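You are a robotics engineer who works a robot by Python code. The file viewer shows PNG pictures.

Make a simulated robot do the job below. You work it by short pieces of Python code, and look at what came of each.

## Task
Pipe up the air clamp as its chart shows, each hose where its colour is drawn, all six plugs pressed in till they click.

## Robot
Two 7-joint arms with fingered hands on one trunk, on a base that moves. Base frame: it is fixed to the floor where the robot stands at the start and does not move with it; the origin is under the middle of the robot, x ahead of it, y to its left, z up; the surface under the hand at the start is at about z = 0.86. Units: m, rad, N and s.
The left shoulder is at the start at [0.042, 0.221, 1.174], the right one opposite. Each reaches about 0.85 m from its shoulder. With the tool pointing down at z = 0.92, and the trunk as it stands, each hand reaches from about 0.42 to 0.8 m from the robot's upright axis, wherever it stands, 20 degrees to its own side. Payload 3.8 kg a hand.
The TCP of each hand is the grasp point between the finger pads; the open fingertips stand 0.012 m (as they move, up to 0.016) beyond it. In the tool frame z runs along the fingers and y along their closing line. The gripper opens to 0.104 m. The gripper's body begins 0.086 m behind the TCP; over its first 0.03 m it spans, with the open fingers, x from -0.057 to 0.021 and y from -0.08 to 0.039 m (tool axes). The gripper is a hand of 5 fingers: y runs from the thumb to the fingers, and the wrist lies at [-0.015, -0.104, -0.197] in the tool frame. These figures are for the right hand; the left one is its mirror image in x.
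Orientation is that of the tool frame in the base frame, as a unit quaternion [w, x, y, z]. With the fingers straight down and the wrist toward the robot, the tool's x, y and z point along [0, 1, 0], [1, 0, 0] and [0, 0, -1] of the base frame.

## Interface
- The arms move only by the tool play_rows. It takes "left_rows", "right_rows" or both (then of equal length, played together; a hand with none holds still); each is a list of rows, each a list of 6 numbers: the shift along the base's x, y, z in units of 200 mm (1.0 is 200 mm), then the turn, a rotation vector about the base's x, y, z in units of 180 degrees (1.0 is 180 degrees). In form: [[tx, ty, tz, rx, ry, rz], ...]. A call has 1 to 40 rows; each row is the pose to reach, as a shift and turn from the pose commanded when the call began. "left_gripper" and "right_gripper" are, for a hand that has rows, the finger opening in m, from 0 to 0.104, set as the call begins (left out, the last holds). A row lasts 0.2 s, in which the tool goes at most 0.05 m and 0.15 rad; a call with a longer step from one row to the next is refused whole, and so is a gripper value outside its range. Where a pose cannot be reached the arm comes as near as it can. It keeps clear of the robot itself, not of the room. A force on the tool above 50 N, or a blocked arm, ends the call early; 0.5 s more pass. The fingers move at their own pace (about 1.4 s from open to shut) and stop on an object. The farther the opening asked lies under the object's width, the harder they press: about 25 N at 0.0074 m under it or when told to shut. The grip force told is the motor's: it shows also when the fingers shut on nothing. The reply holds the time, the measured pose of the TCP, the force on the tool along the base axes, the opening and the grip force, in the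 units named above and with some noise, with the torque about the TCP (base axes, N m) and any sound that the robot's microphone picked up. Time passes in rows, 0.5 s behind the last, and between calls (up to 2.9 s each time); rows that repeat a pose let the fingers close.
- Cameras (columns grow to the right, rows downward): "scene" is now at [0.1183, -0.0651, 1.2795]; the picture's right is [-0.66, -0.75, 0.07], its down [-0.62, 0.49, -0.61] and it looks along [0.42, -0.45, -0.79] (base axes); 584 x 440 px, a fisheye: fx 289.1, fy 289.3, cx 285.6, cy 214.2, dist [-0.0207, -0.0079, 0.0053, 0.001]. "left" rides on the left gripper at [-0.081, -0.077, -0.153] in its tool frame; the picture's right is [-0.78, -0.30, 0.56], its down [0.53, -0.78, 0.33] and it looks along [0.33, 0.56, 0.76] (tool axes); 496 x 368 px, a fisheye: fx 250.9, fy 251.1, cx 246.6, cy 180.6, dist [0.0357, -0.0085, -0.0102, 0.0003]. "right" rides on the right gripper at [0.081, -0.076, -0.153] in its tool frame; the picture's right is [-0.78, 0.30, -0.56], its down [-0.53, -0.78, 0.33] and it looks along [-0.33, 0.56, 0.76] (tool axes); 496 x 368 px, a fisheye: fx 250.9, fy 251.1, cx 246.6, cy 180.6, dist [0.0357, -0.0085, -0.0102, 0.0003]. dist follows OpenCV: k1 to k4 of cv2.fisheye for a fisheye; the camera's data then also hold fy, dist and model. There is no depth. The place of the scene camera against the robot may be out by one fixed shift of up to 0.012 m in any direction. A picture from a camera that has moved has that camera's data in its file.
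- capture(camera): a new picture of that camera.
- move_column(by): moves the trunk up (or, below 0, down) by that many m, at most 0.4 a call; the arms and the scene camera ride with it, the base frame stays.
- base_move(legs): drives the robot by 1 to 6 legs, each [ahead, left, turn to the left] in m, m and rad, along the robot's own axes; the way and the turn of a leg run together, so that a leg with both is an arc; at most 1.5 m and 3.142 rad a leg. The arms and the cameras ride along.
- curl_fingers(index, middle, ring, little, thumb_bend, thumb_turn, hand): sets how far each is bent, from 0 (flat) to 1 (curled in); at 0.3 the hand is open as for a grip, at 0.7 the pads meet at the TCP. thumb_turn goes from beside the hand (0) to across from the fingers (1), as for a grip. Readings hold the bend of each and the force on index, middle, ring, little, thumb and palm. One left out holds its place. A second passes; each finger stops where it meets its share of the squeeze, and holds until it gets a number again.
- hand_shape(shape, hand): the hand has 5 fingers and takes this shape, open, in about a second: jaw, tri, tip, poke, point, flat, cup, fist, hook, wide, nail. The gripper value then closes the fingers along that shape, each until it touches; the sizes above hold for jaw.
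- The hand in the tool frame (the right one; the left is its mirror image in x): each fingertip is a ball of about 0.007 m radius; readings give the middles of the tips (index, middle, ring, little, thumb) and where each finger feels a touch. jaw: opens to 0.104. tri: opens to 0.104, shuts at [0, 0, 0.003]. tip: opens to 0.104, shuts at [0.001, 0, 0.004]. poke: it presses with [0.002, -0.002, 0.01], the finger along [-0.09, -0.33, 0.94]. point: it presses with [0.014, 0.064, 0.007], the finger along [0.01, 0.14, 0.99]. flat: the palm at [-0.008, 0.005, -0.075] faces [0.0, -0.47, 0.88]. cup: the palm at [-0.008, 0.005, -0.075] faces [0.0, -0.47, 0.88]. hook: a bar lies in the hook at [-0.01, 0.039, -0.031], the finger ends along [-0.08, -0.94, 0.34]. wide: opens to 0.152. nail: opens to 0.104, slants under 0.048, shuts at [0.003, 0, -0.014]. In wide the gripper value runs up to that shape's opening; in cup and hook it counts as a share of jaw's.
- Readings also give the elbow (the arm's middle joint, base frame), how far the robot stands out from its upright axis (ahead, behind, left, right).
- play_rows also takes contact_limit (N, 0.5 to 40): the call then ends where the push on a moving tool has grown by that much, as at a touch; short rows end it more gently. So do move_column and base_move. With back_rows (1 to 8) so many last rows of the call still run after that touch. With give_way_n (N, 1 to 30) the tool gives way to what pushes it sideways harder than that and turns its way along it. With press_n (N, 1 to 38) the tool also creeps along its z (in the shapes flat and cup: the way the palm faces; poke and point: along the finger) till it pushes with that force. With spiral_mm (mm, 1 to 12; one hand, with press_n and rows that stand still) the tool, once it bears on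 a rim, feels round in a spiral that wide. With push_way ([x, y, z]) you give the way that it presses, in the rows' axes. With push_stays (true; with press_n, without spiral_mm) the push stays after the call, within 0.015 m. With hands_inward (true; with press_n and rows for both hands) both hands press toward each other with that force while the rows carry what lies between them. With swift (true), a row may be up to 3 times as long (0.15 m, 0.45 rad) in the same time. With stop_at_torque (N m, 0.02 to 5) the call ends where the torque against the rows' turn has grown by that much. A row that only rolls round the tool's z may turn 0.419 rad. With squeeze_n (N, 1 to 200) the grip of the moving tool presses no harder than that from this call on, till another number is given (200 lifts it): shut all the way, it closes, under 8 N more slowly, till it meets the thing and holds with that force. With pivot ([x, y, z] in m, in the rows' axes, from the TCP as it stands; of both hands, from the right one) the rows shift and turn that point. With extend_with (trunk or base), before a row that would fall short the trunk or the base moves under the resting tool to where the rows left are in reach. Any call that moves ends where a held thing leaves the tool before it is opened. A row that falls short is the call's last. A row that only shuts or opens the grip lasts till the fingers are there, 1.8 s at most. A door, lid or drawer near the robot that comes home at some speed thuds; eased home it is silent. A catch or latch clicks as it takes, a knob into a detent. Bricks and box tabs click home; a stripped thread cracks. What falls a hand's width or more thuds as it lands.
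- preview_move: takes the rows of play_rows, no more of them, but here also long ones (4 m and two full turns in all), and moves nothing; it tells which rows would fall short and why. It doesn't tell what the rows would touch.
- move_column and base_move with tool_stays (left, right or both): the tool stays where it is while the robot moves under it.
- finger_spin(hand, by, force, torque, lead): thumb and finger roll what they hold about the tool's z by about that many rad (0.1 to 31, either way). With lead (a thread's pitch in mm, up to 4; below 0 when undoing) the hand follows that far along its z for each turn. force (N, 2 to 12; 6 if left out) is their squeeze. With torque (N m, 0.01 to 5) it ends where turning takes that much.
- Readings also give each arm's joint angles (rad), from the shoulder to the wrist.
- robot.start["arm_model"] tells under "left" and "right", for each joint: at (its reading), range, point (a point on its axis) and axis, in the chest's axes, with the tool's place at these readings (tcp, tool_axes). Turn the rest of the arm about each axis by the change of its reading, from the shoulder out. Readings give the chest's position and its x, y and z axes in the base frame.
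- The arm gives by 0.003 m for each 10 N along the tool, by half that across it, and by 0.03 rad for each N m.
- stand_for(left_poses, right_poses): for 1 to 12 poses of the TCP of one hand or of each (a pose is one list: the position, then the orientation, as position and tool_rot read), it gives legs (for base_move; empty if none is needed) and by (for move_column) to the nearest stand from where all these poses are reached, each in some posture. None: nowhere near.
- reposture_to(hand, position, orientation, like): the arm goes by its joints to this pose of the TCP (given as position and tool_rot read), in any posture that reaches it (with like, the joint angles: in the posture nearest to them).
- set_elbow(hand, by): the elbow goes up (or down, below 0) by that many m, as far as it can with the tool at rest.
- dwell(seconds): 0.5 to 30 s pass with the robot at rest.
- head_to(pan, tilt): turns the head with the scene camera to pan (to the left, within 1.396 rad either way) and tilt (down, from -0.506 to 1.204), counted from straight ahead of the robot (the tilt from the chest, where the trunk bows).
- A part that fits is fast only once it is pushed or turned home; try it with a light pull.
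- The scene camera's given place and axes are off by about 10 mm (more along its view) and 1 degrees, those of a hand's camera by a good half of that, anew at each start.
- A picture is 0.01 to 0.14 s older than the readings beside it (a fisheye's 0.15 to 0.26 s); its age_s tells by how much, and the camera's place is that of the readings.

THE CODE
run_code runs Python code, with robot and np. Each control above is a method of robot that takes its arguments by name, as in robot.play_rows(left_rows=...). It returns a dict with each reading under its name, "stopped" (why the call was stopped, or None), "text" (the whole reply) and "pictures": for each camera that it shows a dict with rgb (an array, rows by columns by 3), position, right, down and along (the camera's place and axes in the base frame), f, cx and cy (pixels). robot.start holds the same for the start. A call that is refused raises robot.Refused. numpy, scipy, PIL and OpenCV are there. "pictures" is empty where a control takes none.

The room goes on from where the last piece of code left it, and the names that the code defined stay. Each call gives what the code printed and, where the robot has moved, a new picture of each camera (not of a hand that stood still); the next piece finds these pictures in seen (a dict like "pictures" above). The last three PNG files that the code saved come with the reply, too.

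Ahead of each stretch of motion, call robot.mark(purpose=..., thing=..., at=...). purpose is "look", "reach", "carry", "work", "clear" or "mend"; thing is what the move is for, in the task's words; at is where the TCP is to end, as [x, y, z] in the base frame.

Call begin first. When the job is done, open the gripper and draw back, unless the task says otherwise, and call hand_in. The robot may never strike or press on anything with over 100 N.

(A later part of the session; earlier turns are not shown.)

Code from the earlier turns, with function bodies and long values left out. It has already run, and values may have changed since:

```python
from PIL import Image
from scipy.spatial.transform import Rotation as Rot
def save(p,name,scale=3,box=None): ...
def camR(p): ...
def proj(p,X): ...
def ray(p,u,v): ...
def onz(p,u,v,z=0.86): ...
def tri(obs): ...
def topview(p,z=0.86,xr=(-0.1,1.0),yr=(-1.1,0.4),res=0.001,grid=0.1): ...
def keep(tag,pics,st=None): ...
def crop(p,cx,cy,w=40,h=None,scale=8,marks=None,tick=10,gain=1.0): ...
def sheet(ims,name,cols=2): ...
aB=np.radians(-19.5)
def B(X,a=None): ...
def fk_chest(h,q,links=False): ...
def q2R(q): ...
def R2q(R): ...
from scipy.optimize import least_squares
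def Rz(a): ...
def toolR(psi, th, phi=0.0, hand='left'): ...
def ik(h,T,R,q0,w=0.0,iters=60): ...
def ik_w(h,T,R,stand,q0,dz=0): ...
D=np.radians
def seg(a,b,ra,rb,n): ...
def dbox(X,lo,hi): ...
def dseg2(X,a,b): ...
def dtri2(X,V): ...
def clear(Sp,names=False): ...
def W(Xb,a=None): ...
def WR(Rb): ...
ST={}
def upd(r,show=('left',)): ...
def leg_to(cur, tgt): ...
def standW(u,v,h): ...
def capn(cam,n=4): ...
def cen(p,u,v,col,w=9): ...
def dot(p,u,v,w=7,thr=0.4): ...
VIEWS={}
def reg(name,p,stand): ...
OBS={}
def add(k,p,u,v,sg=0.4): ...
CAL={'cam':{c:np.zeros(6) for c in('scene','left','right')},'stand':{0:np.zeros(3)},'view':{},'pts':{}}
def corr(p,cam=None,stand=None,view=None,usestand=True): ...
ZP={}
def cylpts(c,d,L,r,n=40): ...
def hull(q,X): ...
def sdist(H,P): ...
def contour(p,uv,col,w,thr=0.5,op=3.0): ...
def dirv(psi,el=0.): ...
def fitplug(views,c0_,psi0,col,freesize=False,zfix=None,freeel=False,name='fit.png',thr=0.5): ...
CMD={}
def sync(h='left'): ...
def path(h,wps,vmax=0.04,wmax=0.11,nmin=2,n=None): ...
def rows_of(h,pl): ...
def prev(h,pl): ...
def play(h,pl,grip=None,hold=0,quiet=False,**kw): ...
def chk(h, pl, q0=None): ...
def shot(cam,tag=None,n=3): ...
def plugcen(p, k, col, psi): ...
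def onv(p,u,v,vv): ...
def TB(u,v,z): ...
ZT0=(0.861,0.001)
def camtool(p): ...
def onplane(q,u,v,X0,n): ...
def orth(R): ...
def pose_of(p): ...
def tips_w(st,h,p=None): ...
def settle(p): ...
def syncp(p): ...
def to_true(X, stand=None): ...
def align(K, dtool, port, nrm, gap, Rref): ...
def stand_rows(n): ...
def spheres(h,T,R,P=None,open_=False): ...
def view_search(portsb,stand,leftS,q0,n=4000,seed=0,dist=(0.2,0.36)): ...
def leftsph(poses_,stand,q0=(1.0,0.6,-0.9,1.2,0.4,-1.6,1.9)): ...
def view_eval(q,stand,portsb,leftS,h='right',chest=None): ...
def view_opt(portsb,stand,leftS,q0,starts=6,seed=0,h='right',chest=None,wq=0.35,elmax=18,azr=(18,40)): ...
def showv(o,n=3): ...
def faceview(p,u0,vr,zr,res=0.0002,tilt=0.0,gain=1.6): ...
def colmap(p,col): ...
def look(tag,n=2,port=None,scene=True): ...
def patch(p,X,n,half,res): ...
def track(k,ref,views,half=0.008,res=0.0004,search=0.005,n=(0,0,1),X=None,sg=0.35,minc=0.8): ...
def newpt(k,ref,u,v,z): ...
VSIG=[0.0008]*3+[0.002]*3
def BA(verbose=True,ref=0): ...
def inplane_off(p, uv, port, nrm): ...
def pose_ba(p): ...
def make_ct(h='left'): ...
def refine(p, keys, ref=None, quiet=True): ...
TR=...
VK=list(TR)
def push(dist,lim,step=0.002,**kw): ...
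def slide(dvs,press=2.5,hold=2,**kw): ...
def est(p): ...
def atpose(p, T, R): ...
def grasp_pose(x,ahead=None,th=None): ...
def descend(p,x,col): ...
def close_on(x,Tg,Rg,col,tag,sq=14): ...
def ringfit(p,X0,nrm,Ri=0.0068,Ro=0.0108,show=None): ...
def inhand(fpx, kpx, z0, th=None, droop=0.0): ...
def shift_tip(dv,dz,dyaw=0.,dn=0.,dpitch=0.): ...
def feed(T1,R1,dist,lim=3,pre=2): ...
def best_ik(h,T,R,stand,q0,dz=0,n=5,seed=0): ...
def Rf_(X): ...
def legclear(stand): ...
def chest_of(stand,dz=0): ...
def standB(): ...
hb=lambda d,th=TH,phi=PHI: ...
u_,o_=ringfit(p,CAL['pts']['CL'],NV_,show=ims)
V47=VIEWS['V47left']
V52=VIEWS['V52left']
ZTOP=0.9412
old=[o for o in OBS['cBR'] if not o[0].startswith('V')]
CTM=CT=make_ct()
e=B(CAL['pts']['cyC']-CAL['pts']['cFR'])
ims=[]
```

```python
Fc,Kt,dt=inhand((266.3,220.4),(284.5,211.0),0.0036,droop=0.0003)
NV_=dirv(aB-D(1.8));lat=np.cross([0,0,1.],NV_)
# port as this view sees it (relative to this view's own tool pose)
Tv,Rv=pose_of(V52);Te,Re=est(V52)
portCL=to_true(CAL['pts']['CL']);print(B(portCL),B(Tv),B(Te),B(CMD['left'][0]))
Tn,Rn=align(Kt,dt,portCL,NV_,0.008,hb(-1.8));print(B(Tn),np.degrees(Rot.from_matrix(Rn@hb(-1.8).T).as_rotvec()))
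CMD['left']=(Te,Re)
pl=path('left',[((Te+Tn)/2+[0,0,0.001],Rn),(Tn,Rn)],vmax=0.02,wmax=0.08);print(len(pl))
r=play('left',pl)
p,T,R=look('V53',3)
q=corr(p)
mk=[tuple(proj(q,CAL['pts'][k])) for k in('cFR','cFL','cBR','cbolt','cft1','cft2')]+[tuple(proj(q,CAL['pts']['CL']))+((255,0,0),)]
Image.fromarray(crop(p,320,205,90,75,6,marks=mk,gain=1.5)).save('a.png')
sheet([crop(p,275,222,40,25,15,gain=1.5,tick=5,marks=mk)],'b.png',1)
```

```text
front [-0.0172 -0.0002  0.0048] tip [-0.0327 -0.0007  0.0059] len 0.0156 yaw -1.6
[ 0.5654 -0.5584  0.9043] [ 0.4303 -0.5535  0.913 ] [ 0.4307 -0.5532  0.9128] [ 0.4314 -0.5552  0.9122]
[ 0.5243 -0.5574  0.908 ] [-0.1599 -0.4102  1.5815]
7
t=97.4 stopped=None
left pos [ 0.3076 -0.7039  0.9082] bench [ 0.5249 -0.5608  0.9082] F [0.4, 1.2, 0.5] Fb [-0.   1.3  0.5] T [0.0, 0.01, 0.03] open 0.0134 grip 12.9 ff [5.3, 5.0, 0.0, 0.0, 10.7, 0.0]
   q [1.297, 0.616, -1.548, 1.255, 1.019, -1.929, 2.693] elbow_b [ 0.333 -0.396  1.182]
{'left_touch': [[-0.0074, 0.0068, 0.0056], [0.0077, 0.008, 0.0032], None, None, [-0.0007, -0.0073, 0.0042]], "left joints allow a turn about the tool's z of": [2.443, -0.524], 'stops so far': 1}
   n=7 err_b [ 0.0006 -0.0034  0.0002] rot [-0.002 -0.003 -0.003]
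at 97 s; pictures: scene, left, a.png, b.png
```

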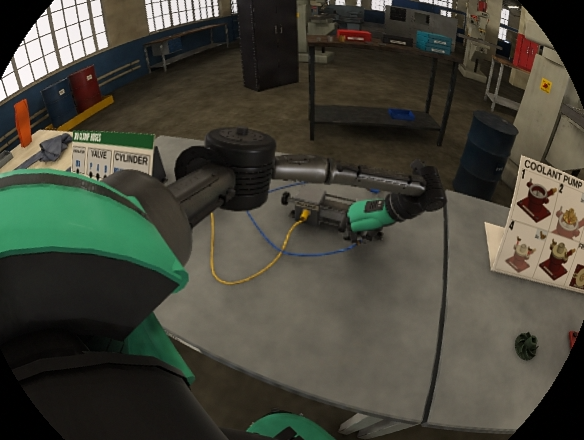

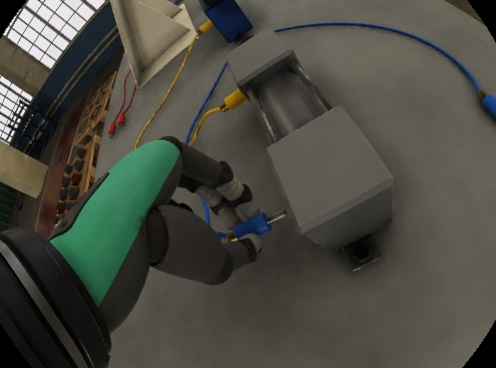

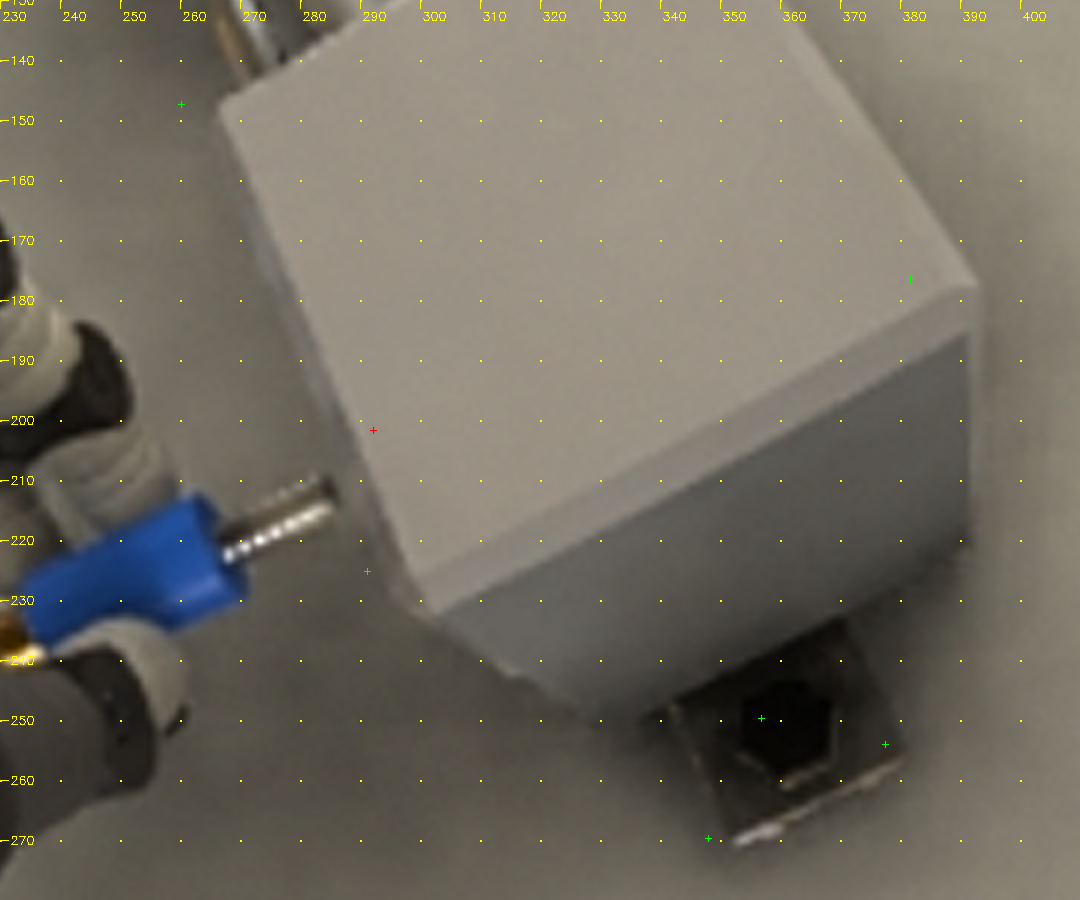

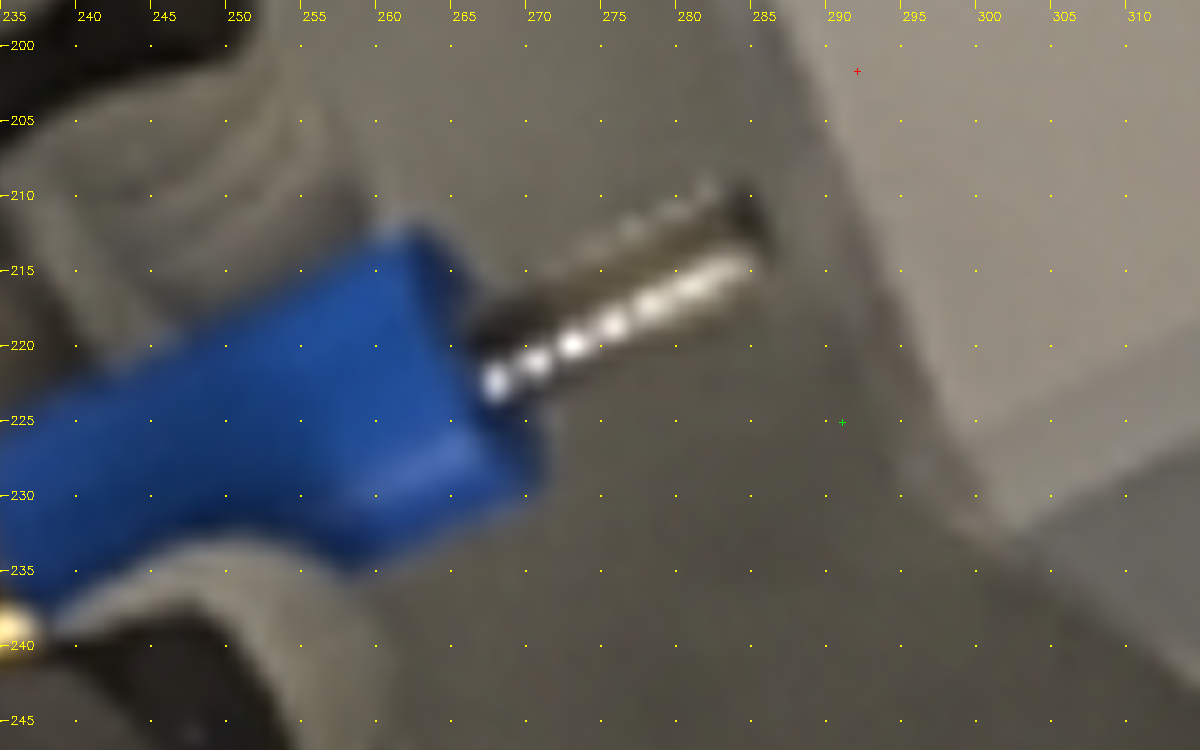

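```python
V53=p
for k,uv in [('cFR',(298.7,226.0)),('cBR',(387.5,177.0)),('cFL',(267.6,147.2)),('cbolt',(361,251)),('cft1',(381,256.3)),('cft2',(352.5,271))]: add(k,p,*uv,0.5)
for k in ['cyA','foot','gus']:
    rf,h,rs,se=TR[k];print(k,track(k,rf,[p],half=h,res=rs,search=0.008,sg=0.4,minc=0.72))
def solveview(p,keys,vs=None):
    ob=[(CAL['pts'][k],o[1],o[2],o[3],k) for k in keys for o in OBS[k] if o[0]==p['name']]
    X=np.array([o[0] for o in ob]);uv=np.array([o[1:3] for o in ob]);sg=np.array([o[3] for o in ob]);vs=VSIG if vs is None else vs
    f=lambda v:np.r_[((proj(corr(p,view=v),X)-uv)/sg[:,None]).ravel(),v/vs]
    o=least_squares(f,np.zeros(6),x_scale=0.001,loss='soft_l1');CAL['view'][p['name']]=o.x
    print('view',p['name'],'cost %.1f'%o.cost,np.round(B(o.x[:3])*1000,1),np.round(B(o.x[3:])*1000,1),{ob[i][4]:np.round(e,1).tolist() for i,e in enumerate(proj(corr(p),X)-uv)})
def tool_in_world(p):
    # tool pose that this view's solved camera implies
    q=corr(p);Rc=camR(q);Rt=Rc@camR(CT).T;return q['position']-Rt@CT['position'],Rt
print(VSIG)
CK2=['cFR','cBR','cFL','cbolt','cft1','cft2','cyA','foot','gus']
solveview(p,CK2)
Fc,Kt,dt=inhand((266.3,221.3),(284.6,212.3),0.0036,droop=0.0003)
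Tw,Rw=tool_in_world(p);print('tool',B(Tw),'pose_of',B(pose_of(p)[0]),'tip-port',np.round(1000*B(Tw+Rw@Kt-CAL['pts']['CL']),1),'dir',B(Rw@dt))
for i in range(4):
    c=robot.capture(camera='left')['pictures']['left'];c=dict(c);c['cam']='left';print(B(pose_of(c)[0]))
```

```text
cyA [('V53left', 0.79)]
foot [('V53left', 0.78, 'x')]
gus [('V53left', 0.94, 'x')]
[0.0008, 0.0008, 0.0008, 0.002, 0.002, 0.002]
view V53left cost 21.5 [-2.3  1.9  1. ] [ 1.9 -0.3 11.8] {'cFR': [-1.0, -0.0], 'cBR': [1.4, 1.2], 'cFL': [-1.3, -0.1], 'cbolt': [0.5, -0.4], 'cft1': [0.9, -1.1], 'cft2': [-0.3, -0.4], 'cyA': [-0.3, 0.9]}
front [-0.0169 -0.0009  0.0048] tip [-0.0324 -0.0016  0.0058] len 0.0156 yaw -2.7
tool [ 0.5209 -0.5596  0.9076] pose_of [ 0.524  -0.5605  0.9065] tip-port [-11.8  -2.1  -0.3] dir [ 0.9992 -0.0388  0.0011]
[ 0.524  -0.5605  0.9065]
[ 0.524  -0.5605  0.9065]
[ 0.524  -0.5605  0.9065]
[ 0.524  -0.5605  0.9065]
at 97 s; pictures: none, as the robot has not moved
```

```python
for k in ['foot','gus','vbolt','cyC','cyB']:
    rf,h,rs,se=TR[k];print(k,track(k,rf,[p],half=h,res=rs,search=0.008,sg=0.4,minc=0.72))
solveview(p,CK2+['vbolt','cyC','cyB'],np.array([0.002]*3+[0.008]*3))
Tw,Rw=tool_in_world(p);print('tool',B(Tw),'tip-port',np.round(1000*B(Tw+Rw@Kt-CAL['pts']['CL']),1),'dir',B(Rw@dt))
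Tp,Rp=pose_of(p);Rs=q2R(ST['left_tool_rot'])
print('pic vs reading',B(Rot.from_matrix(Rp@Rs.T).as_rotvec()),'pic vs cmd',B(Rot.from_matrix(Rp@CMD['left'][1].T).as_rotvec()),'solved vs cmd',B(Rot.from_matrix(Rw@CMD['left'][1].T).as_rotvec()))
print(ST['robot x, y, heading'],ST['chest position'],ST['chest axes'],V52['st']['chest position'],V52['st']['chest axes'],V52['st']['robot x, y, heading'])
q=corr(p)
Image.fromarray(crop(p,248,184,248,184,2.4,marks=[tuple(proj(q,CAL['pts'][k])) for k in CAL['pts']],tick=50,gain=1.3)).save('c.png')
```

```text
foot [('V53left', 0.71, 'x')]
gus [('V53left', 0.95, 'x')]
vbolt [('V53left', 0.72, 'x')]
cyC [('V53left', 0.78, 'x')]
cyB [('V53left', 0.67, 'x')]
view V53left cost 12.8 [-3.1  1.7  1.1] [ 2.9 -5.7 12.6] {'cFR': [-0.8, -0.2], 'cBR': [1.7, 1.3], 'cFL': [-1.0, -0.2], 'cbolt': [0.3, -0.1], 'cft1': [0.7, -0.8], 'cft2': [-0.5, -0.1], 'cyA': [0.1, 0.9]}
tool [ 0.5208 -0.5596  0.9074] tip-port [-11.8  -2.   -0.4] dir [ 0.9993 -0.038   0.0064]
pic vs reading [0.0019 0.0018 0.0036] pic vs cmd [-0.0001 -0.0008  0.0005] solved vs cmd [ 0.0028 -0.0065  0.013 ]
[-0.2664, -0.5413, -0.81] [-0.278, -0.5319, 1.2617] [[0.6891, -0.7234, -0.0425], [0.7241, 0.6897, 0.0001], [0.0292, -0.0308, 0.9991]] [-0.2781, -0.5323, 1.2595] [[0.6891, -0.7233, -0.0434], [0.724, 0.6898, 0.0001], [0.0298, -0.0315, 0.9991]] [-0.2664, -0.5413, -0.81]
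at 97 s; pictures: c.png
```

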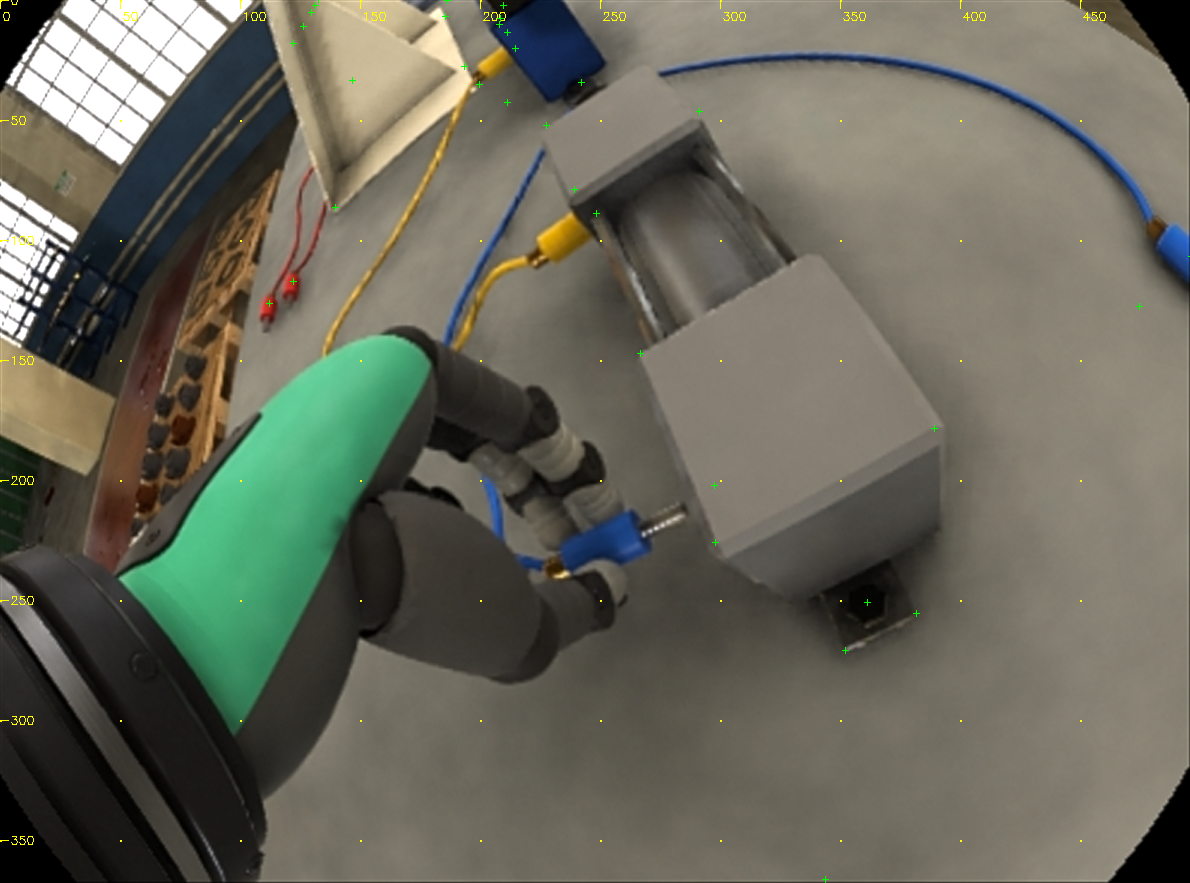

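```python
CAL['view'].pop('V53left')
OBS['cyA']=[o for o in OBS['cyA'] if o[0]!='V53left']
for k in ['foot','gus','vbolt','cyC','cyB','cyA','footL']:
    rf,h,rs,se=TR[k];print(k,h,rs,se,track(k,rf,[p],half=h,res=rs,search=0.016,sg=0.5,minc=0.72),[ (np.round(o[1:3],1),np.round(proj(corr(p),CAL['pts'][k]),1)) for o in OBS[k] if o[0]=='V53left'])
print([(k,np.round(o[1:3],1),np.round(proj(corr(p),CAL['pts'][k]),1)) for k in CK2[:6] for o in OBS[k] if o[0]=='V53left'])
ims=[crop(v,proj(corr(v),CAL['pts']['gus'])[0],proj(corr(v),CAL['pts']['gus'])[1],30,22,9,marks=[tuple(proj(corr(v),CAL['pts'][k])) for k in('gus','foot')],gain=1.2) for v in (V52,V53,VIEWS['V27left'],V47)]
sheet(ims,'a.png',2)
```

```text
foot 0.01 0.0006 0.006 [('V53left', 0.8)] [(array([193. ,  40.5]), array([195.8,  36.6]))]
gus 0.012 0.0006 0.008 [('V53left', 0.95)] [(array([190.6,  29.5]), array([189.4,  29. ]))]
vbolt 0.008 0.0004 0.005 [('V53left', 0.77)] [(array([239.4,  37.8]), array([237.5,  35.1]))]
cyC 0.005 0.0003 0.004 [('V53left', 0.79)] [(array([227.1,  57.3]), array([221.9,  53.4]))]
cyB 0.005 0.0003 0.004 [('V53left', 0.71, 'x')] []
cyA 0.005 0.0003 0.004 [('V53left', 0.83, 'x')] []
footL 0.012 0.0006 0.008 [] []
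[('cFR', array([298.7, 226. ]), array([291.1, 225.1])), ('cBR', array([387.5, 177. ]), array([381.7, 176.6])), ('cFL', array([267.6, 147.2]), array([260.1, 147.3])), ('cbolt', array([361., 251.]), array([356.9, 249.6])), ('cft1', array([381. , 256.3]), array([377.6, 254. ])), ('cft2', array([352.5, 271. ]), array([348. , 269.7]))]
at 97 s; pictures: a.png
```

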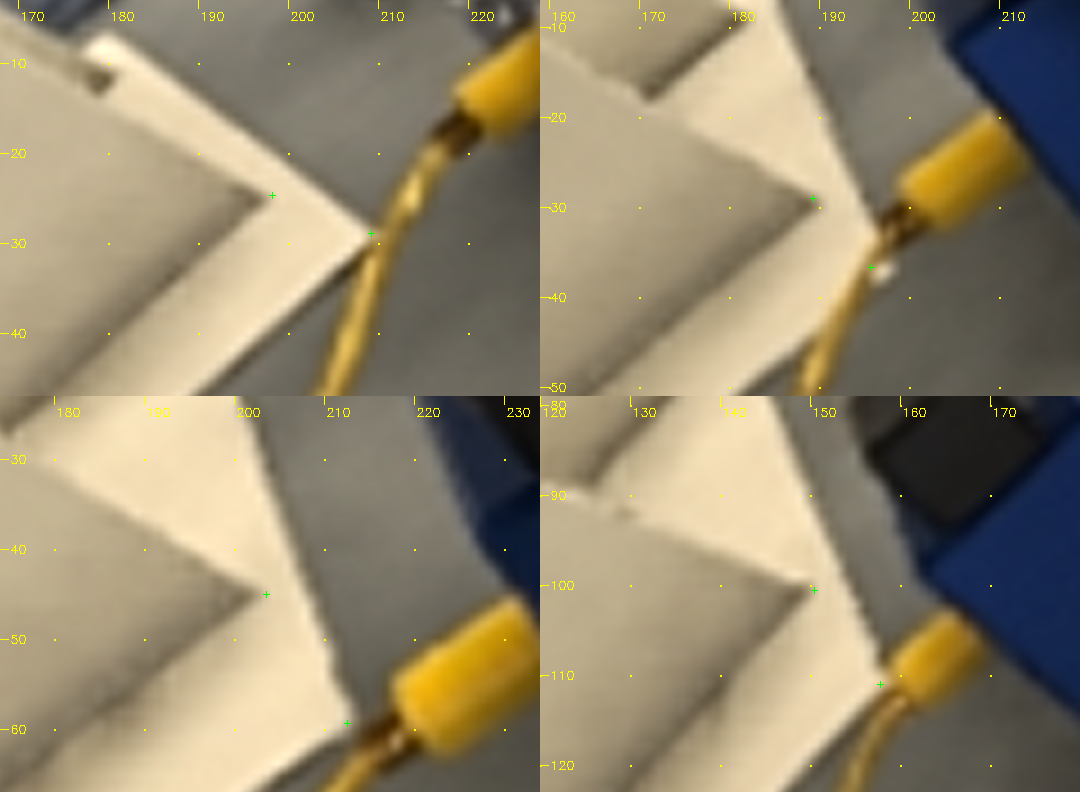

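```python
r=robot.capture(camera='left');c=r['pictures']['left'];print({k:v for k,v in c.items() if k!='rgb'},r['text'])
p2,T,R=look('V54',3)
q=corr(p2);mk=[tuple(proj(q,CAL['pts'][k])) for k in('cFR','cFL','cBR','cbolt','cft1','cft2')]+[tuple(proj(q,CAL['pts']['CL']))+((255,0,0),)]
Image.fromarray(crop(p2,320,205,90,75,6,marks=mk,gain=1.5)).save('a.png')
print(np.abs(p2['rgb'].astype(float)-V53['rgb']).mean())
```

```text
{'position': array([ 0.3467, -0.8058,  1.0614]), 'right': array([ 0.6716, -0.5367, -0.5109]), 'down': array([-0.7378, -0.5472, -0.3952]), 'along': array([-0.0674,  0.6423, -0.7635]), 'f': 250.9, 'cx': 246.6, 'cy': 180.6, 'fy': 251.1, 'dist': array([ 0.0357, -0.0085, -0.0102,  0.0003]), 'model': 'fisheye', 'age_s': 0.198} taken
0.7031870909303413
at 97 s; pictures: a.png
```

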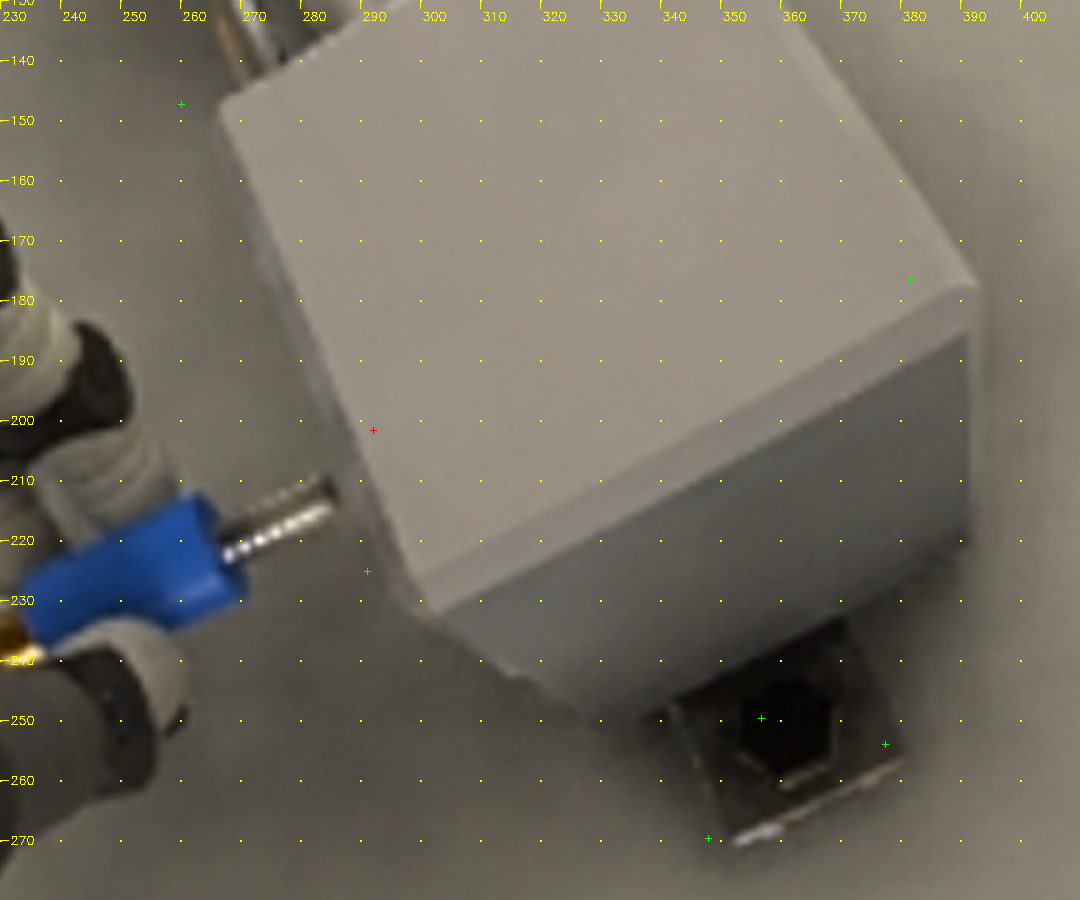

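```python
p=V53
OBS['foot']=[o for o in OBS['foot'] if o[0]!='V53left']
solveview(p,CK2+['vbolt','cyC'],np.array([0.004]*3+[0.002]*3))
Tw,Rw=tool_in_world(p);e=Tw+Rw@Kt-CAL['pts']['CL'];print('tool',B(Tw),'tip-port n,lat,z',np.round(1000*np.array([e@NV_,e@lat,e[2]]),1),'dir',B(Rw@dt))
# cross-check with the block's own symmetry: middle of its two front corners in this view
mid=(onz(corr(p),298.7,226.0,0.941)+onz(corr(p),267.6,147.2,0.941))/2;print('block mid',B(mid),'port',B(CAL['pts']['CL']))
v=VIEWS['V30left'];Image.fromarray(crop(VIEWS['V28left'],265,200,40,55,9,gain=1.5,marks=[tuple(proj(corr(VIEWS['V28left']),CAL['pts'][k])) for k in('cyA','cyC','REL')])).save('a.png')
```

```text
view V53left cost 21.4 [-3.5  0.8  3.6] [ 3.3 -5.2 -1.2] {'cFR': [0.0, 0.3], 'cBR': [0.2, 1.6], 'cFL': [-0.9, 1.9], 'cbolt': [0.1, -0.6], 'cft1': [0.3, -1.6], 'cft2': [-0.3, -0.7], 'gus': [0.6, 0.7], 'vbolt': [0.7, -1.0], 'cyC': [-0.9, -2.2]}
tool [ 0.5215 -0.5596  0.9099] tip-port n,lat,z [-11.1  -2.7   2.1] dir [ 0.9986 -0.0518  0.0059]
block mid [ 0.5683 -0.5598  0.941 ] port [ 0.5654 -0.5588  0.9043]
at 97 s; pictures: a.png
```

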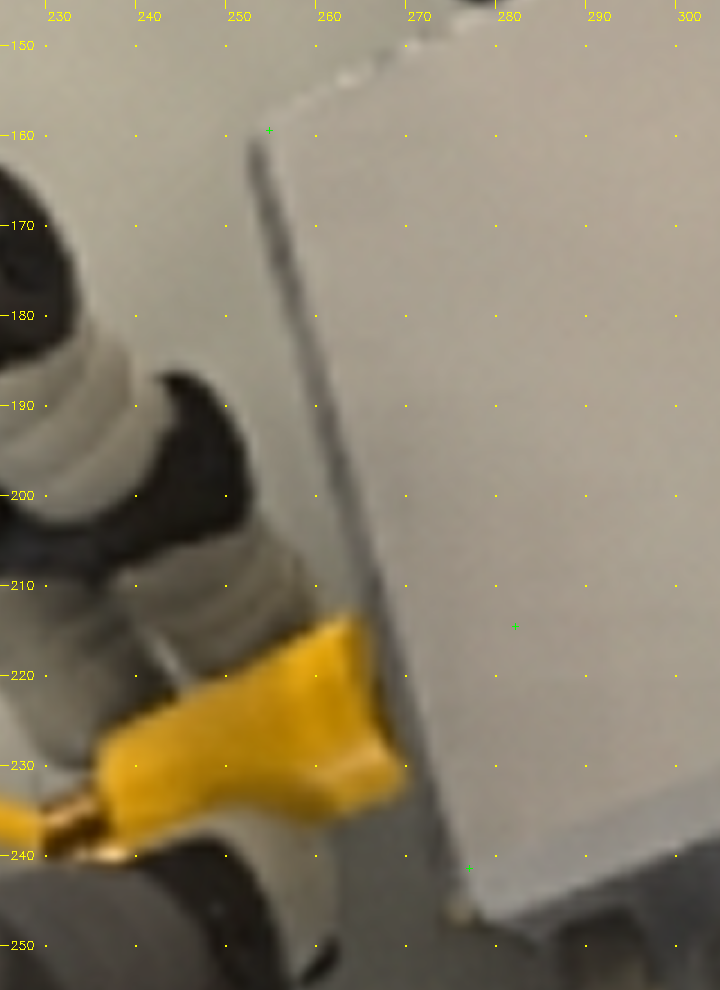

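```python
robot.mark(purpose='work',thing='blue hose plug into cylinder CLAMP',at=[float(v) for v in CMD['left'][0]+NV_*0.024])
T1,R1=shift_tip(0.0023,0.0,D(0.8),dn=0.002)
r,d=feed(T1,R1,0.012,lim=3,pre=1)
p,T,R=look('V55',3)
q=corr(p);mk=[tuple(proj(q,CAL['pts'][k])) for k in('cFR','cFL','cBR','cbolt','cft1','cft2')]+[tuple(proj(q,CAL['pts']['CL']))+((255,0,0),)]
Image.fromarray(crop(p,305,212,90,75,6,marks=mk,gain=1.5)).save('a.png');print(B(T))
```

```text
t=99.3 stopped=stopped in row 7 (left hand): the force on the tool changed by as much as was asked; the commanded pose now lies on the row's line, as far along as the tool got
left pos [ 0.3157 -0.7042  0.9071] bench [ 0.5327 -0.5584  0.9071] F [-0.7, 1.0, -0.6] Fb [-1.   0.7 -0.6] T [0.01, -0.01, 0.02] open 0.0124 grip 14.2 ff [4.5, 5.7, 0.0, 0.0, 9.7, 0.0]
   q [1.297, 0.602, -1.543, 1.208, 1.012, -1.92, 2.674] elbow_b [ 0.33  -0.4    1.182]
{'left_touch': [[-0.0077, 0.007, 0.0053], [0.0078, 0.0081, 0.0031], None, None, [0.0012, -0.008, 0.0037]], "left joints allow a turn about the tool's z of": [2.443, -0.524], 'stops so far': 1, 'stopped in row 7 (left hand)': "the force on the tool changed by as much as was asked; the commanded pose now lies on the row's line, as far along as the tool got"}
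   n=7 err_b [-0.0057 -0.0024 -0.0009] rot [-0.    -0.005 -0.003]
   went 6.4 mm of 12.0 None
[ 0.5311 -0.558   0.9066]
at 99 s; pictures: scene, left, a.png
```

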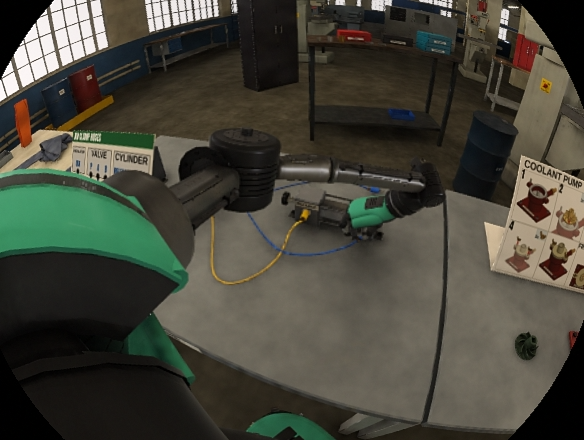

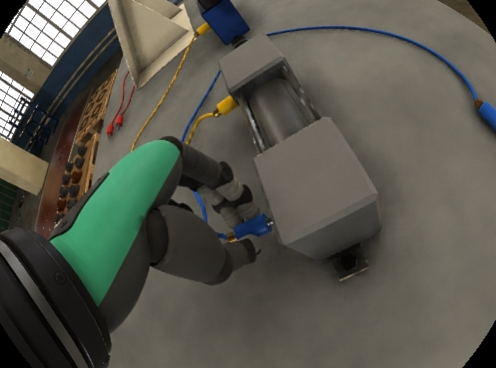

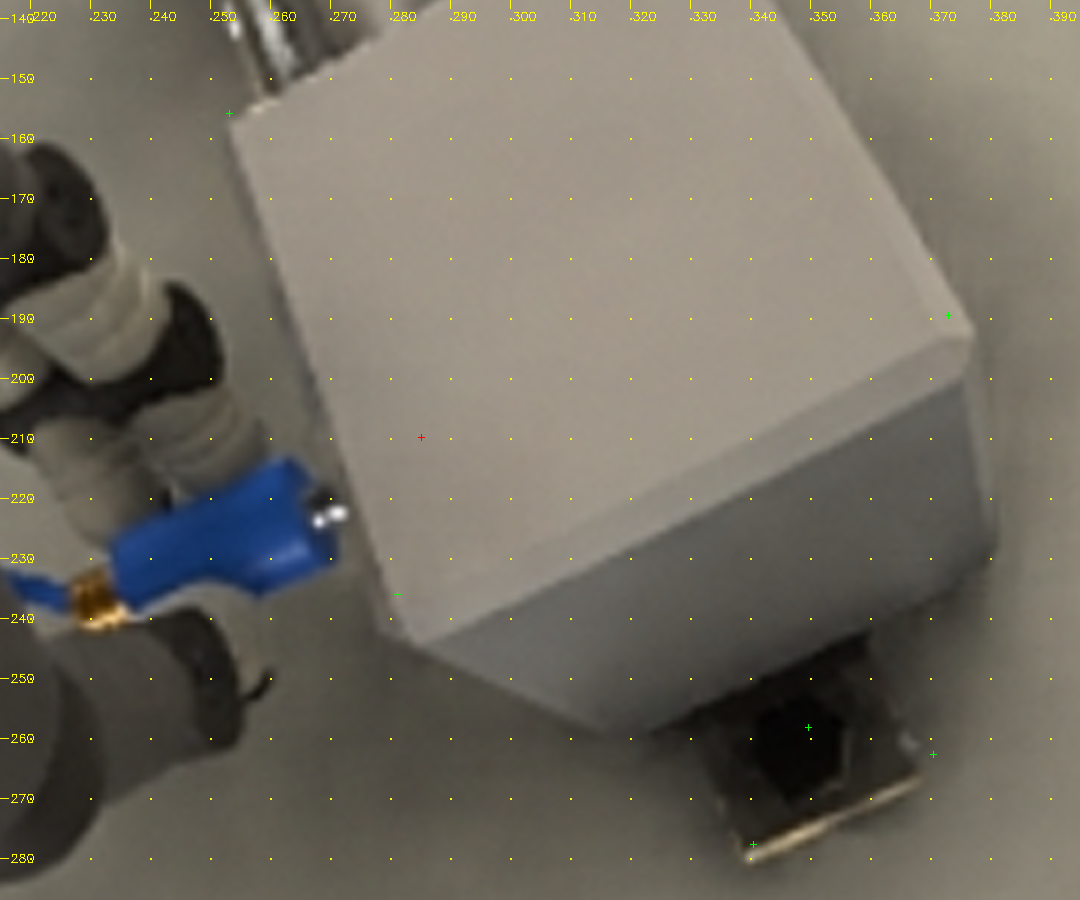

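```python
V55=p
for k,uv in [('cFR',(281.0,238.0)),('cBR',(372.3,192.7)),('cFL',(253.7,157.0)),('cbolt',(348.3,261.3)),('cft1',(368.5,266.8)),('cft2',(338.7,280.3))]: add(k,p,*uv,0.5)
for k in ['gus','vbolt','cyA','cyC']:
    rf,h,rs,se=TR[k];print(k,track(k,rf,[p],half=h,res=rs,search=0.008,sg=0.5,minc=0.75))
solveview(p,CK2+['vbolt','cyC'],np.array([0.002]*3+[0.002]*3))
Tw,Rw=tool_in_world(p);print(B(Tw))
q=corr(p);P0=CAL['pts']['CL']
mk=[tuple(proj(q,P0-NV_*s))+((255,0,0),) for s in (0,0.004,0.008,0.012,0.016,0.028,0.04)]
sheet([crop(p,262,222,40,25,15,gain=1.6,tick=5,marks=mk)],'b.png',1)
```

```text
gus [('V55left', 0.95)]
vbolt [('V55left', 0.73, 'x')]
cyA [('V55left', 0.85, 'x')]
cyC [('V55left', 0.78)]
view V55left cost 15.2 [-0.2  0.5  1.1] [  3.2 -10.3   0.2] {'cFR': [-0.4, 0.6], 'cBR': [-0.0, 0.2], 'cFL': [-0.7, 1.3], 'cbolt': [0.1, -0.7], 'cft1': [0.6, -1.5], 'cft2': [0.4, -0.3], 'gus': [0.7, 0.4], 'cyC': [-0.0, -1.6]}
[ 0.5326 -0.5575  0.9072]
at 99 s; pictures: b.png
```

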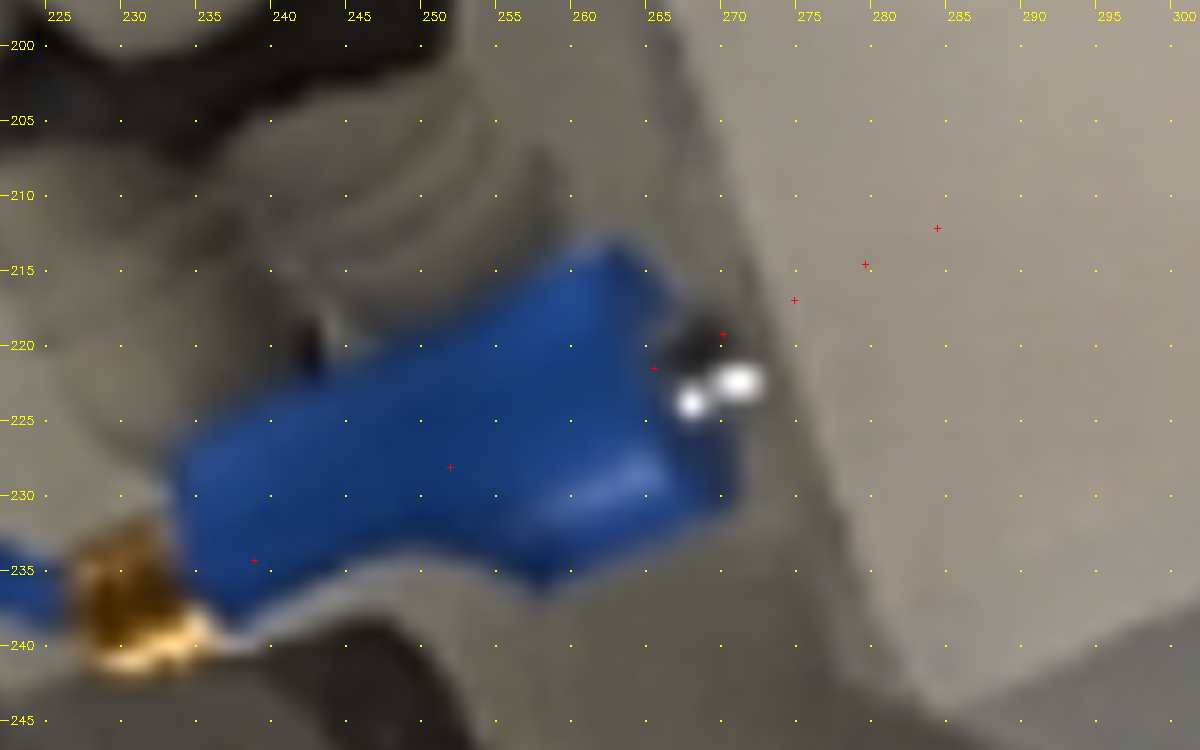

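```python
for k in OBS: OBS[k][:]=[o for o in OBS[k] if o[0]!='V53left']
BA(1);CTM=CT=make_ct()
for k in ['CL','cFR','cFL','cBR','cbolt','cft1','cft2']: print(k,B(CAL['pts'][k]))
print(B(CAL['view']['V55left'][:3]),B(CAL['view']['V55left'][3:]),B(CAL['view']['V52left'][:3]))
q=corr(p);P0=CAL['pts']['CL'];print(proj(q,P0),proj(q,P0-NV_*0.016))
Fc,Kt,dt=inhand((266.4,222.3),(285,214.2),0.0036,droop=0.0003)
Tw,Rw=tool_in_world(p);e=Tw+Rw@Kt-P0;print('tool',B(Tw),'tip-port n,lat,z',np.round(1000*np.array([e@NV_,e@lat,e[2]]),1),'dir',B(Rw@dt))
```

```text
A0scene rms 0.35 [('chBR', [1.5, -0.1])] [-0.2  0.9  0.6  1.1 -0.   0.5]
V26left rms 0.62 [('cyB', [1.8, -0.2])] [ 0.6 -0.3  0.8  0.4 -0.9  1.5]
V31left rms 1.71 [('cyA', [2.1, 2.9]), ('cyB', [-3.2, -0.6])] [-1.3  0.1 -1.5  1.  -0.8  1.7]
V55left rms 0.49 [('cyC', [-0.3, -1.4])] [ 0.6  0.3  0.7  0.8 -3.  -0.3]
cost 206.2 zt 0.8609 +- 0.0007 left cam [-0.0012 -0.0043  0.0001 -0.0102 -0.0009 -0.0063] {1: array([ 0.0009,  0.0006, -0.0012]), 2: array([ 0.0004,  0.0001, -0.0003]), 0: array([0., 0., 0.])}
Traceback (most recent call last):
  File "code101", line 2, in <module>
    BA(1);CTM=CT=make_ct()
                 ~~~~~~~^^
  File "code47", line 5, in make_ct
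    mp,mR=MOUNT[h];e=CAL['cam'][h];R=mR@Rot.from_rotvec(e[3:]).as_matrix();q=dict(P0[h]);q.update(position=mp+mR@e[:3],right=R[:,0],down=R[:,1],along=R[:,2],cam=h);return q
                                                                                  ~~^^^
IndexError: only integers, slices (`:`), ellipsis (`...`), numpy.newaxis (`None`) and integer or boolean arrays are valid indices
at 99 s; pictures: none, as the robot has not moved
```

```python
P0=robot.start['pictures'];print(P0.keys())
CTM=CT=make_ct()
for k in ['CL','cFR','cFL','cBR','cbolt','cft1','cft2']: print(k,B(CAL['pts'][k]))
print(B(CAL['view']['V55left'][:3]),B(CAL['view']['V55left'][3:]),B(CAL['view']['V52left'][:3]))
q=corr(p);PT=CAL['pts']['CL'];print(proj(q,PT),proj(q,PT-NV_*0.016))
Fc,Kt,dt=inhand((266.4,222.3),(285,214.2),0.0036,droop=0.0003)
Tw,Rw=tool_in_world(p);e=Tw+Rw@Kt-PT;print('tool',B(Tw),'tip-port n,lat,z',np.round(1000*np.array([e@NV_,e@lat,e[2]]),1),'dir',B(Rw@dt))
```

```text
dict_keys(['scene', 'right', 'left'])
CL [ 0.5654 -0.5588  0.9044]
cFR [ 0.5672 -0.5895  0.9409]
cFL [ 0.5692 -0.5304  0.9407]
cBR [ 0.6209 -0.5914  0.941 ]
cbolt [ 0.5889 -0.6047  0.8719]
cft1 [ 0.6008 -0.6144  0.8655]
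cft2 [ 0.5758 -0.6141  0.8657]
[0.0005 0.0004 0.0007] [ 0.0018 -0.0026 -0.0003] [-0.0002  0.0008 -0.0004]
[284.6285 212.2179] [265.7995 221.6224]
front [-0.0168 -0.0017  0.0047] tip [-0.0322 -0.0031  0.0058] len 0.0156 yaw -5.4
tool [ 0.5324 -0.5573  0.9073] tip-port n,lat,z [-0.4 -1.3 -0.6] dir [ 0.9963 -0.0864  0.0031]
at 99 s; pictures: none, as the robot has not moved
```

```python
T1,R1=shift_tip(0.0014,0.0007,D(2.5),dn=-0.0012)
r,d=feed(T1,R1,0.008,lim=3,pre=2)
p,T,R=look('V56',3);print(B(T))
sheet([crop(p,262,222,40,25,15,gain=1.6,tick=5)],'b.png',1)
```

```text
t=100.7 stopped=stopped in row 5 (left hand): the force on the tool changed by as much as was asked; the commanded pose now lies on the row's line, as far along as the tool got
left pos [ 0.3153 -0.7035  0.9079] bench [ 0.532  -0.5579  0.9079] F [-1.0, 0.1, -0.1] Fb [-1.  -0.2 -0.1] T [0.0, -0.04, 0.0] open 0.0127 grip 14.1 ff [5.0, 5.8, 0.0, 0.1, 10.2, 0.0]
   q [1.293, 0.588, -1.529, 1.178, 1.023, -1.934, 2.698] elbow_b [ 0.333 -0.407  1.182]
{'left_touch': [[-0.0076, 0.0077, 0.005], [0.0085, 0.0084, 0.0035], None, None, [-0.0002, -0.0073, 0.004]], "left joints allow a turn about the tool's z of": [2.443, -0.524], 'stops so far': 1, 'stopped in row 5 (left hand)': "the force on the tool changed by as much as was asked; the commanded pose now lies on the row's line, as far along as the tool got"}
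   n=6 err_b [-0.0074 -0.0018 -0.0008] rot [ 0.    -0.005 -0.002]
   went 0.6 mm of 8.0 None
[ 0.5318 -0.5573  0.9074]
at 101 s; pictures: scene, b.png
```

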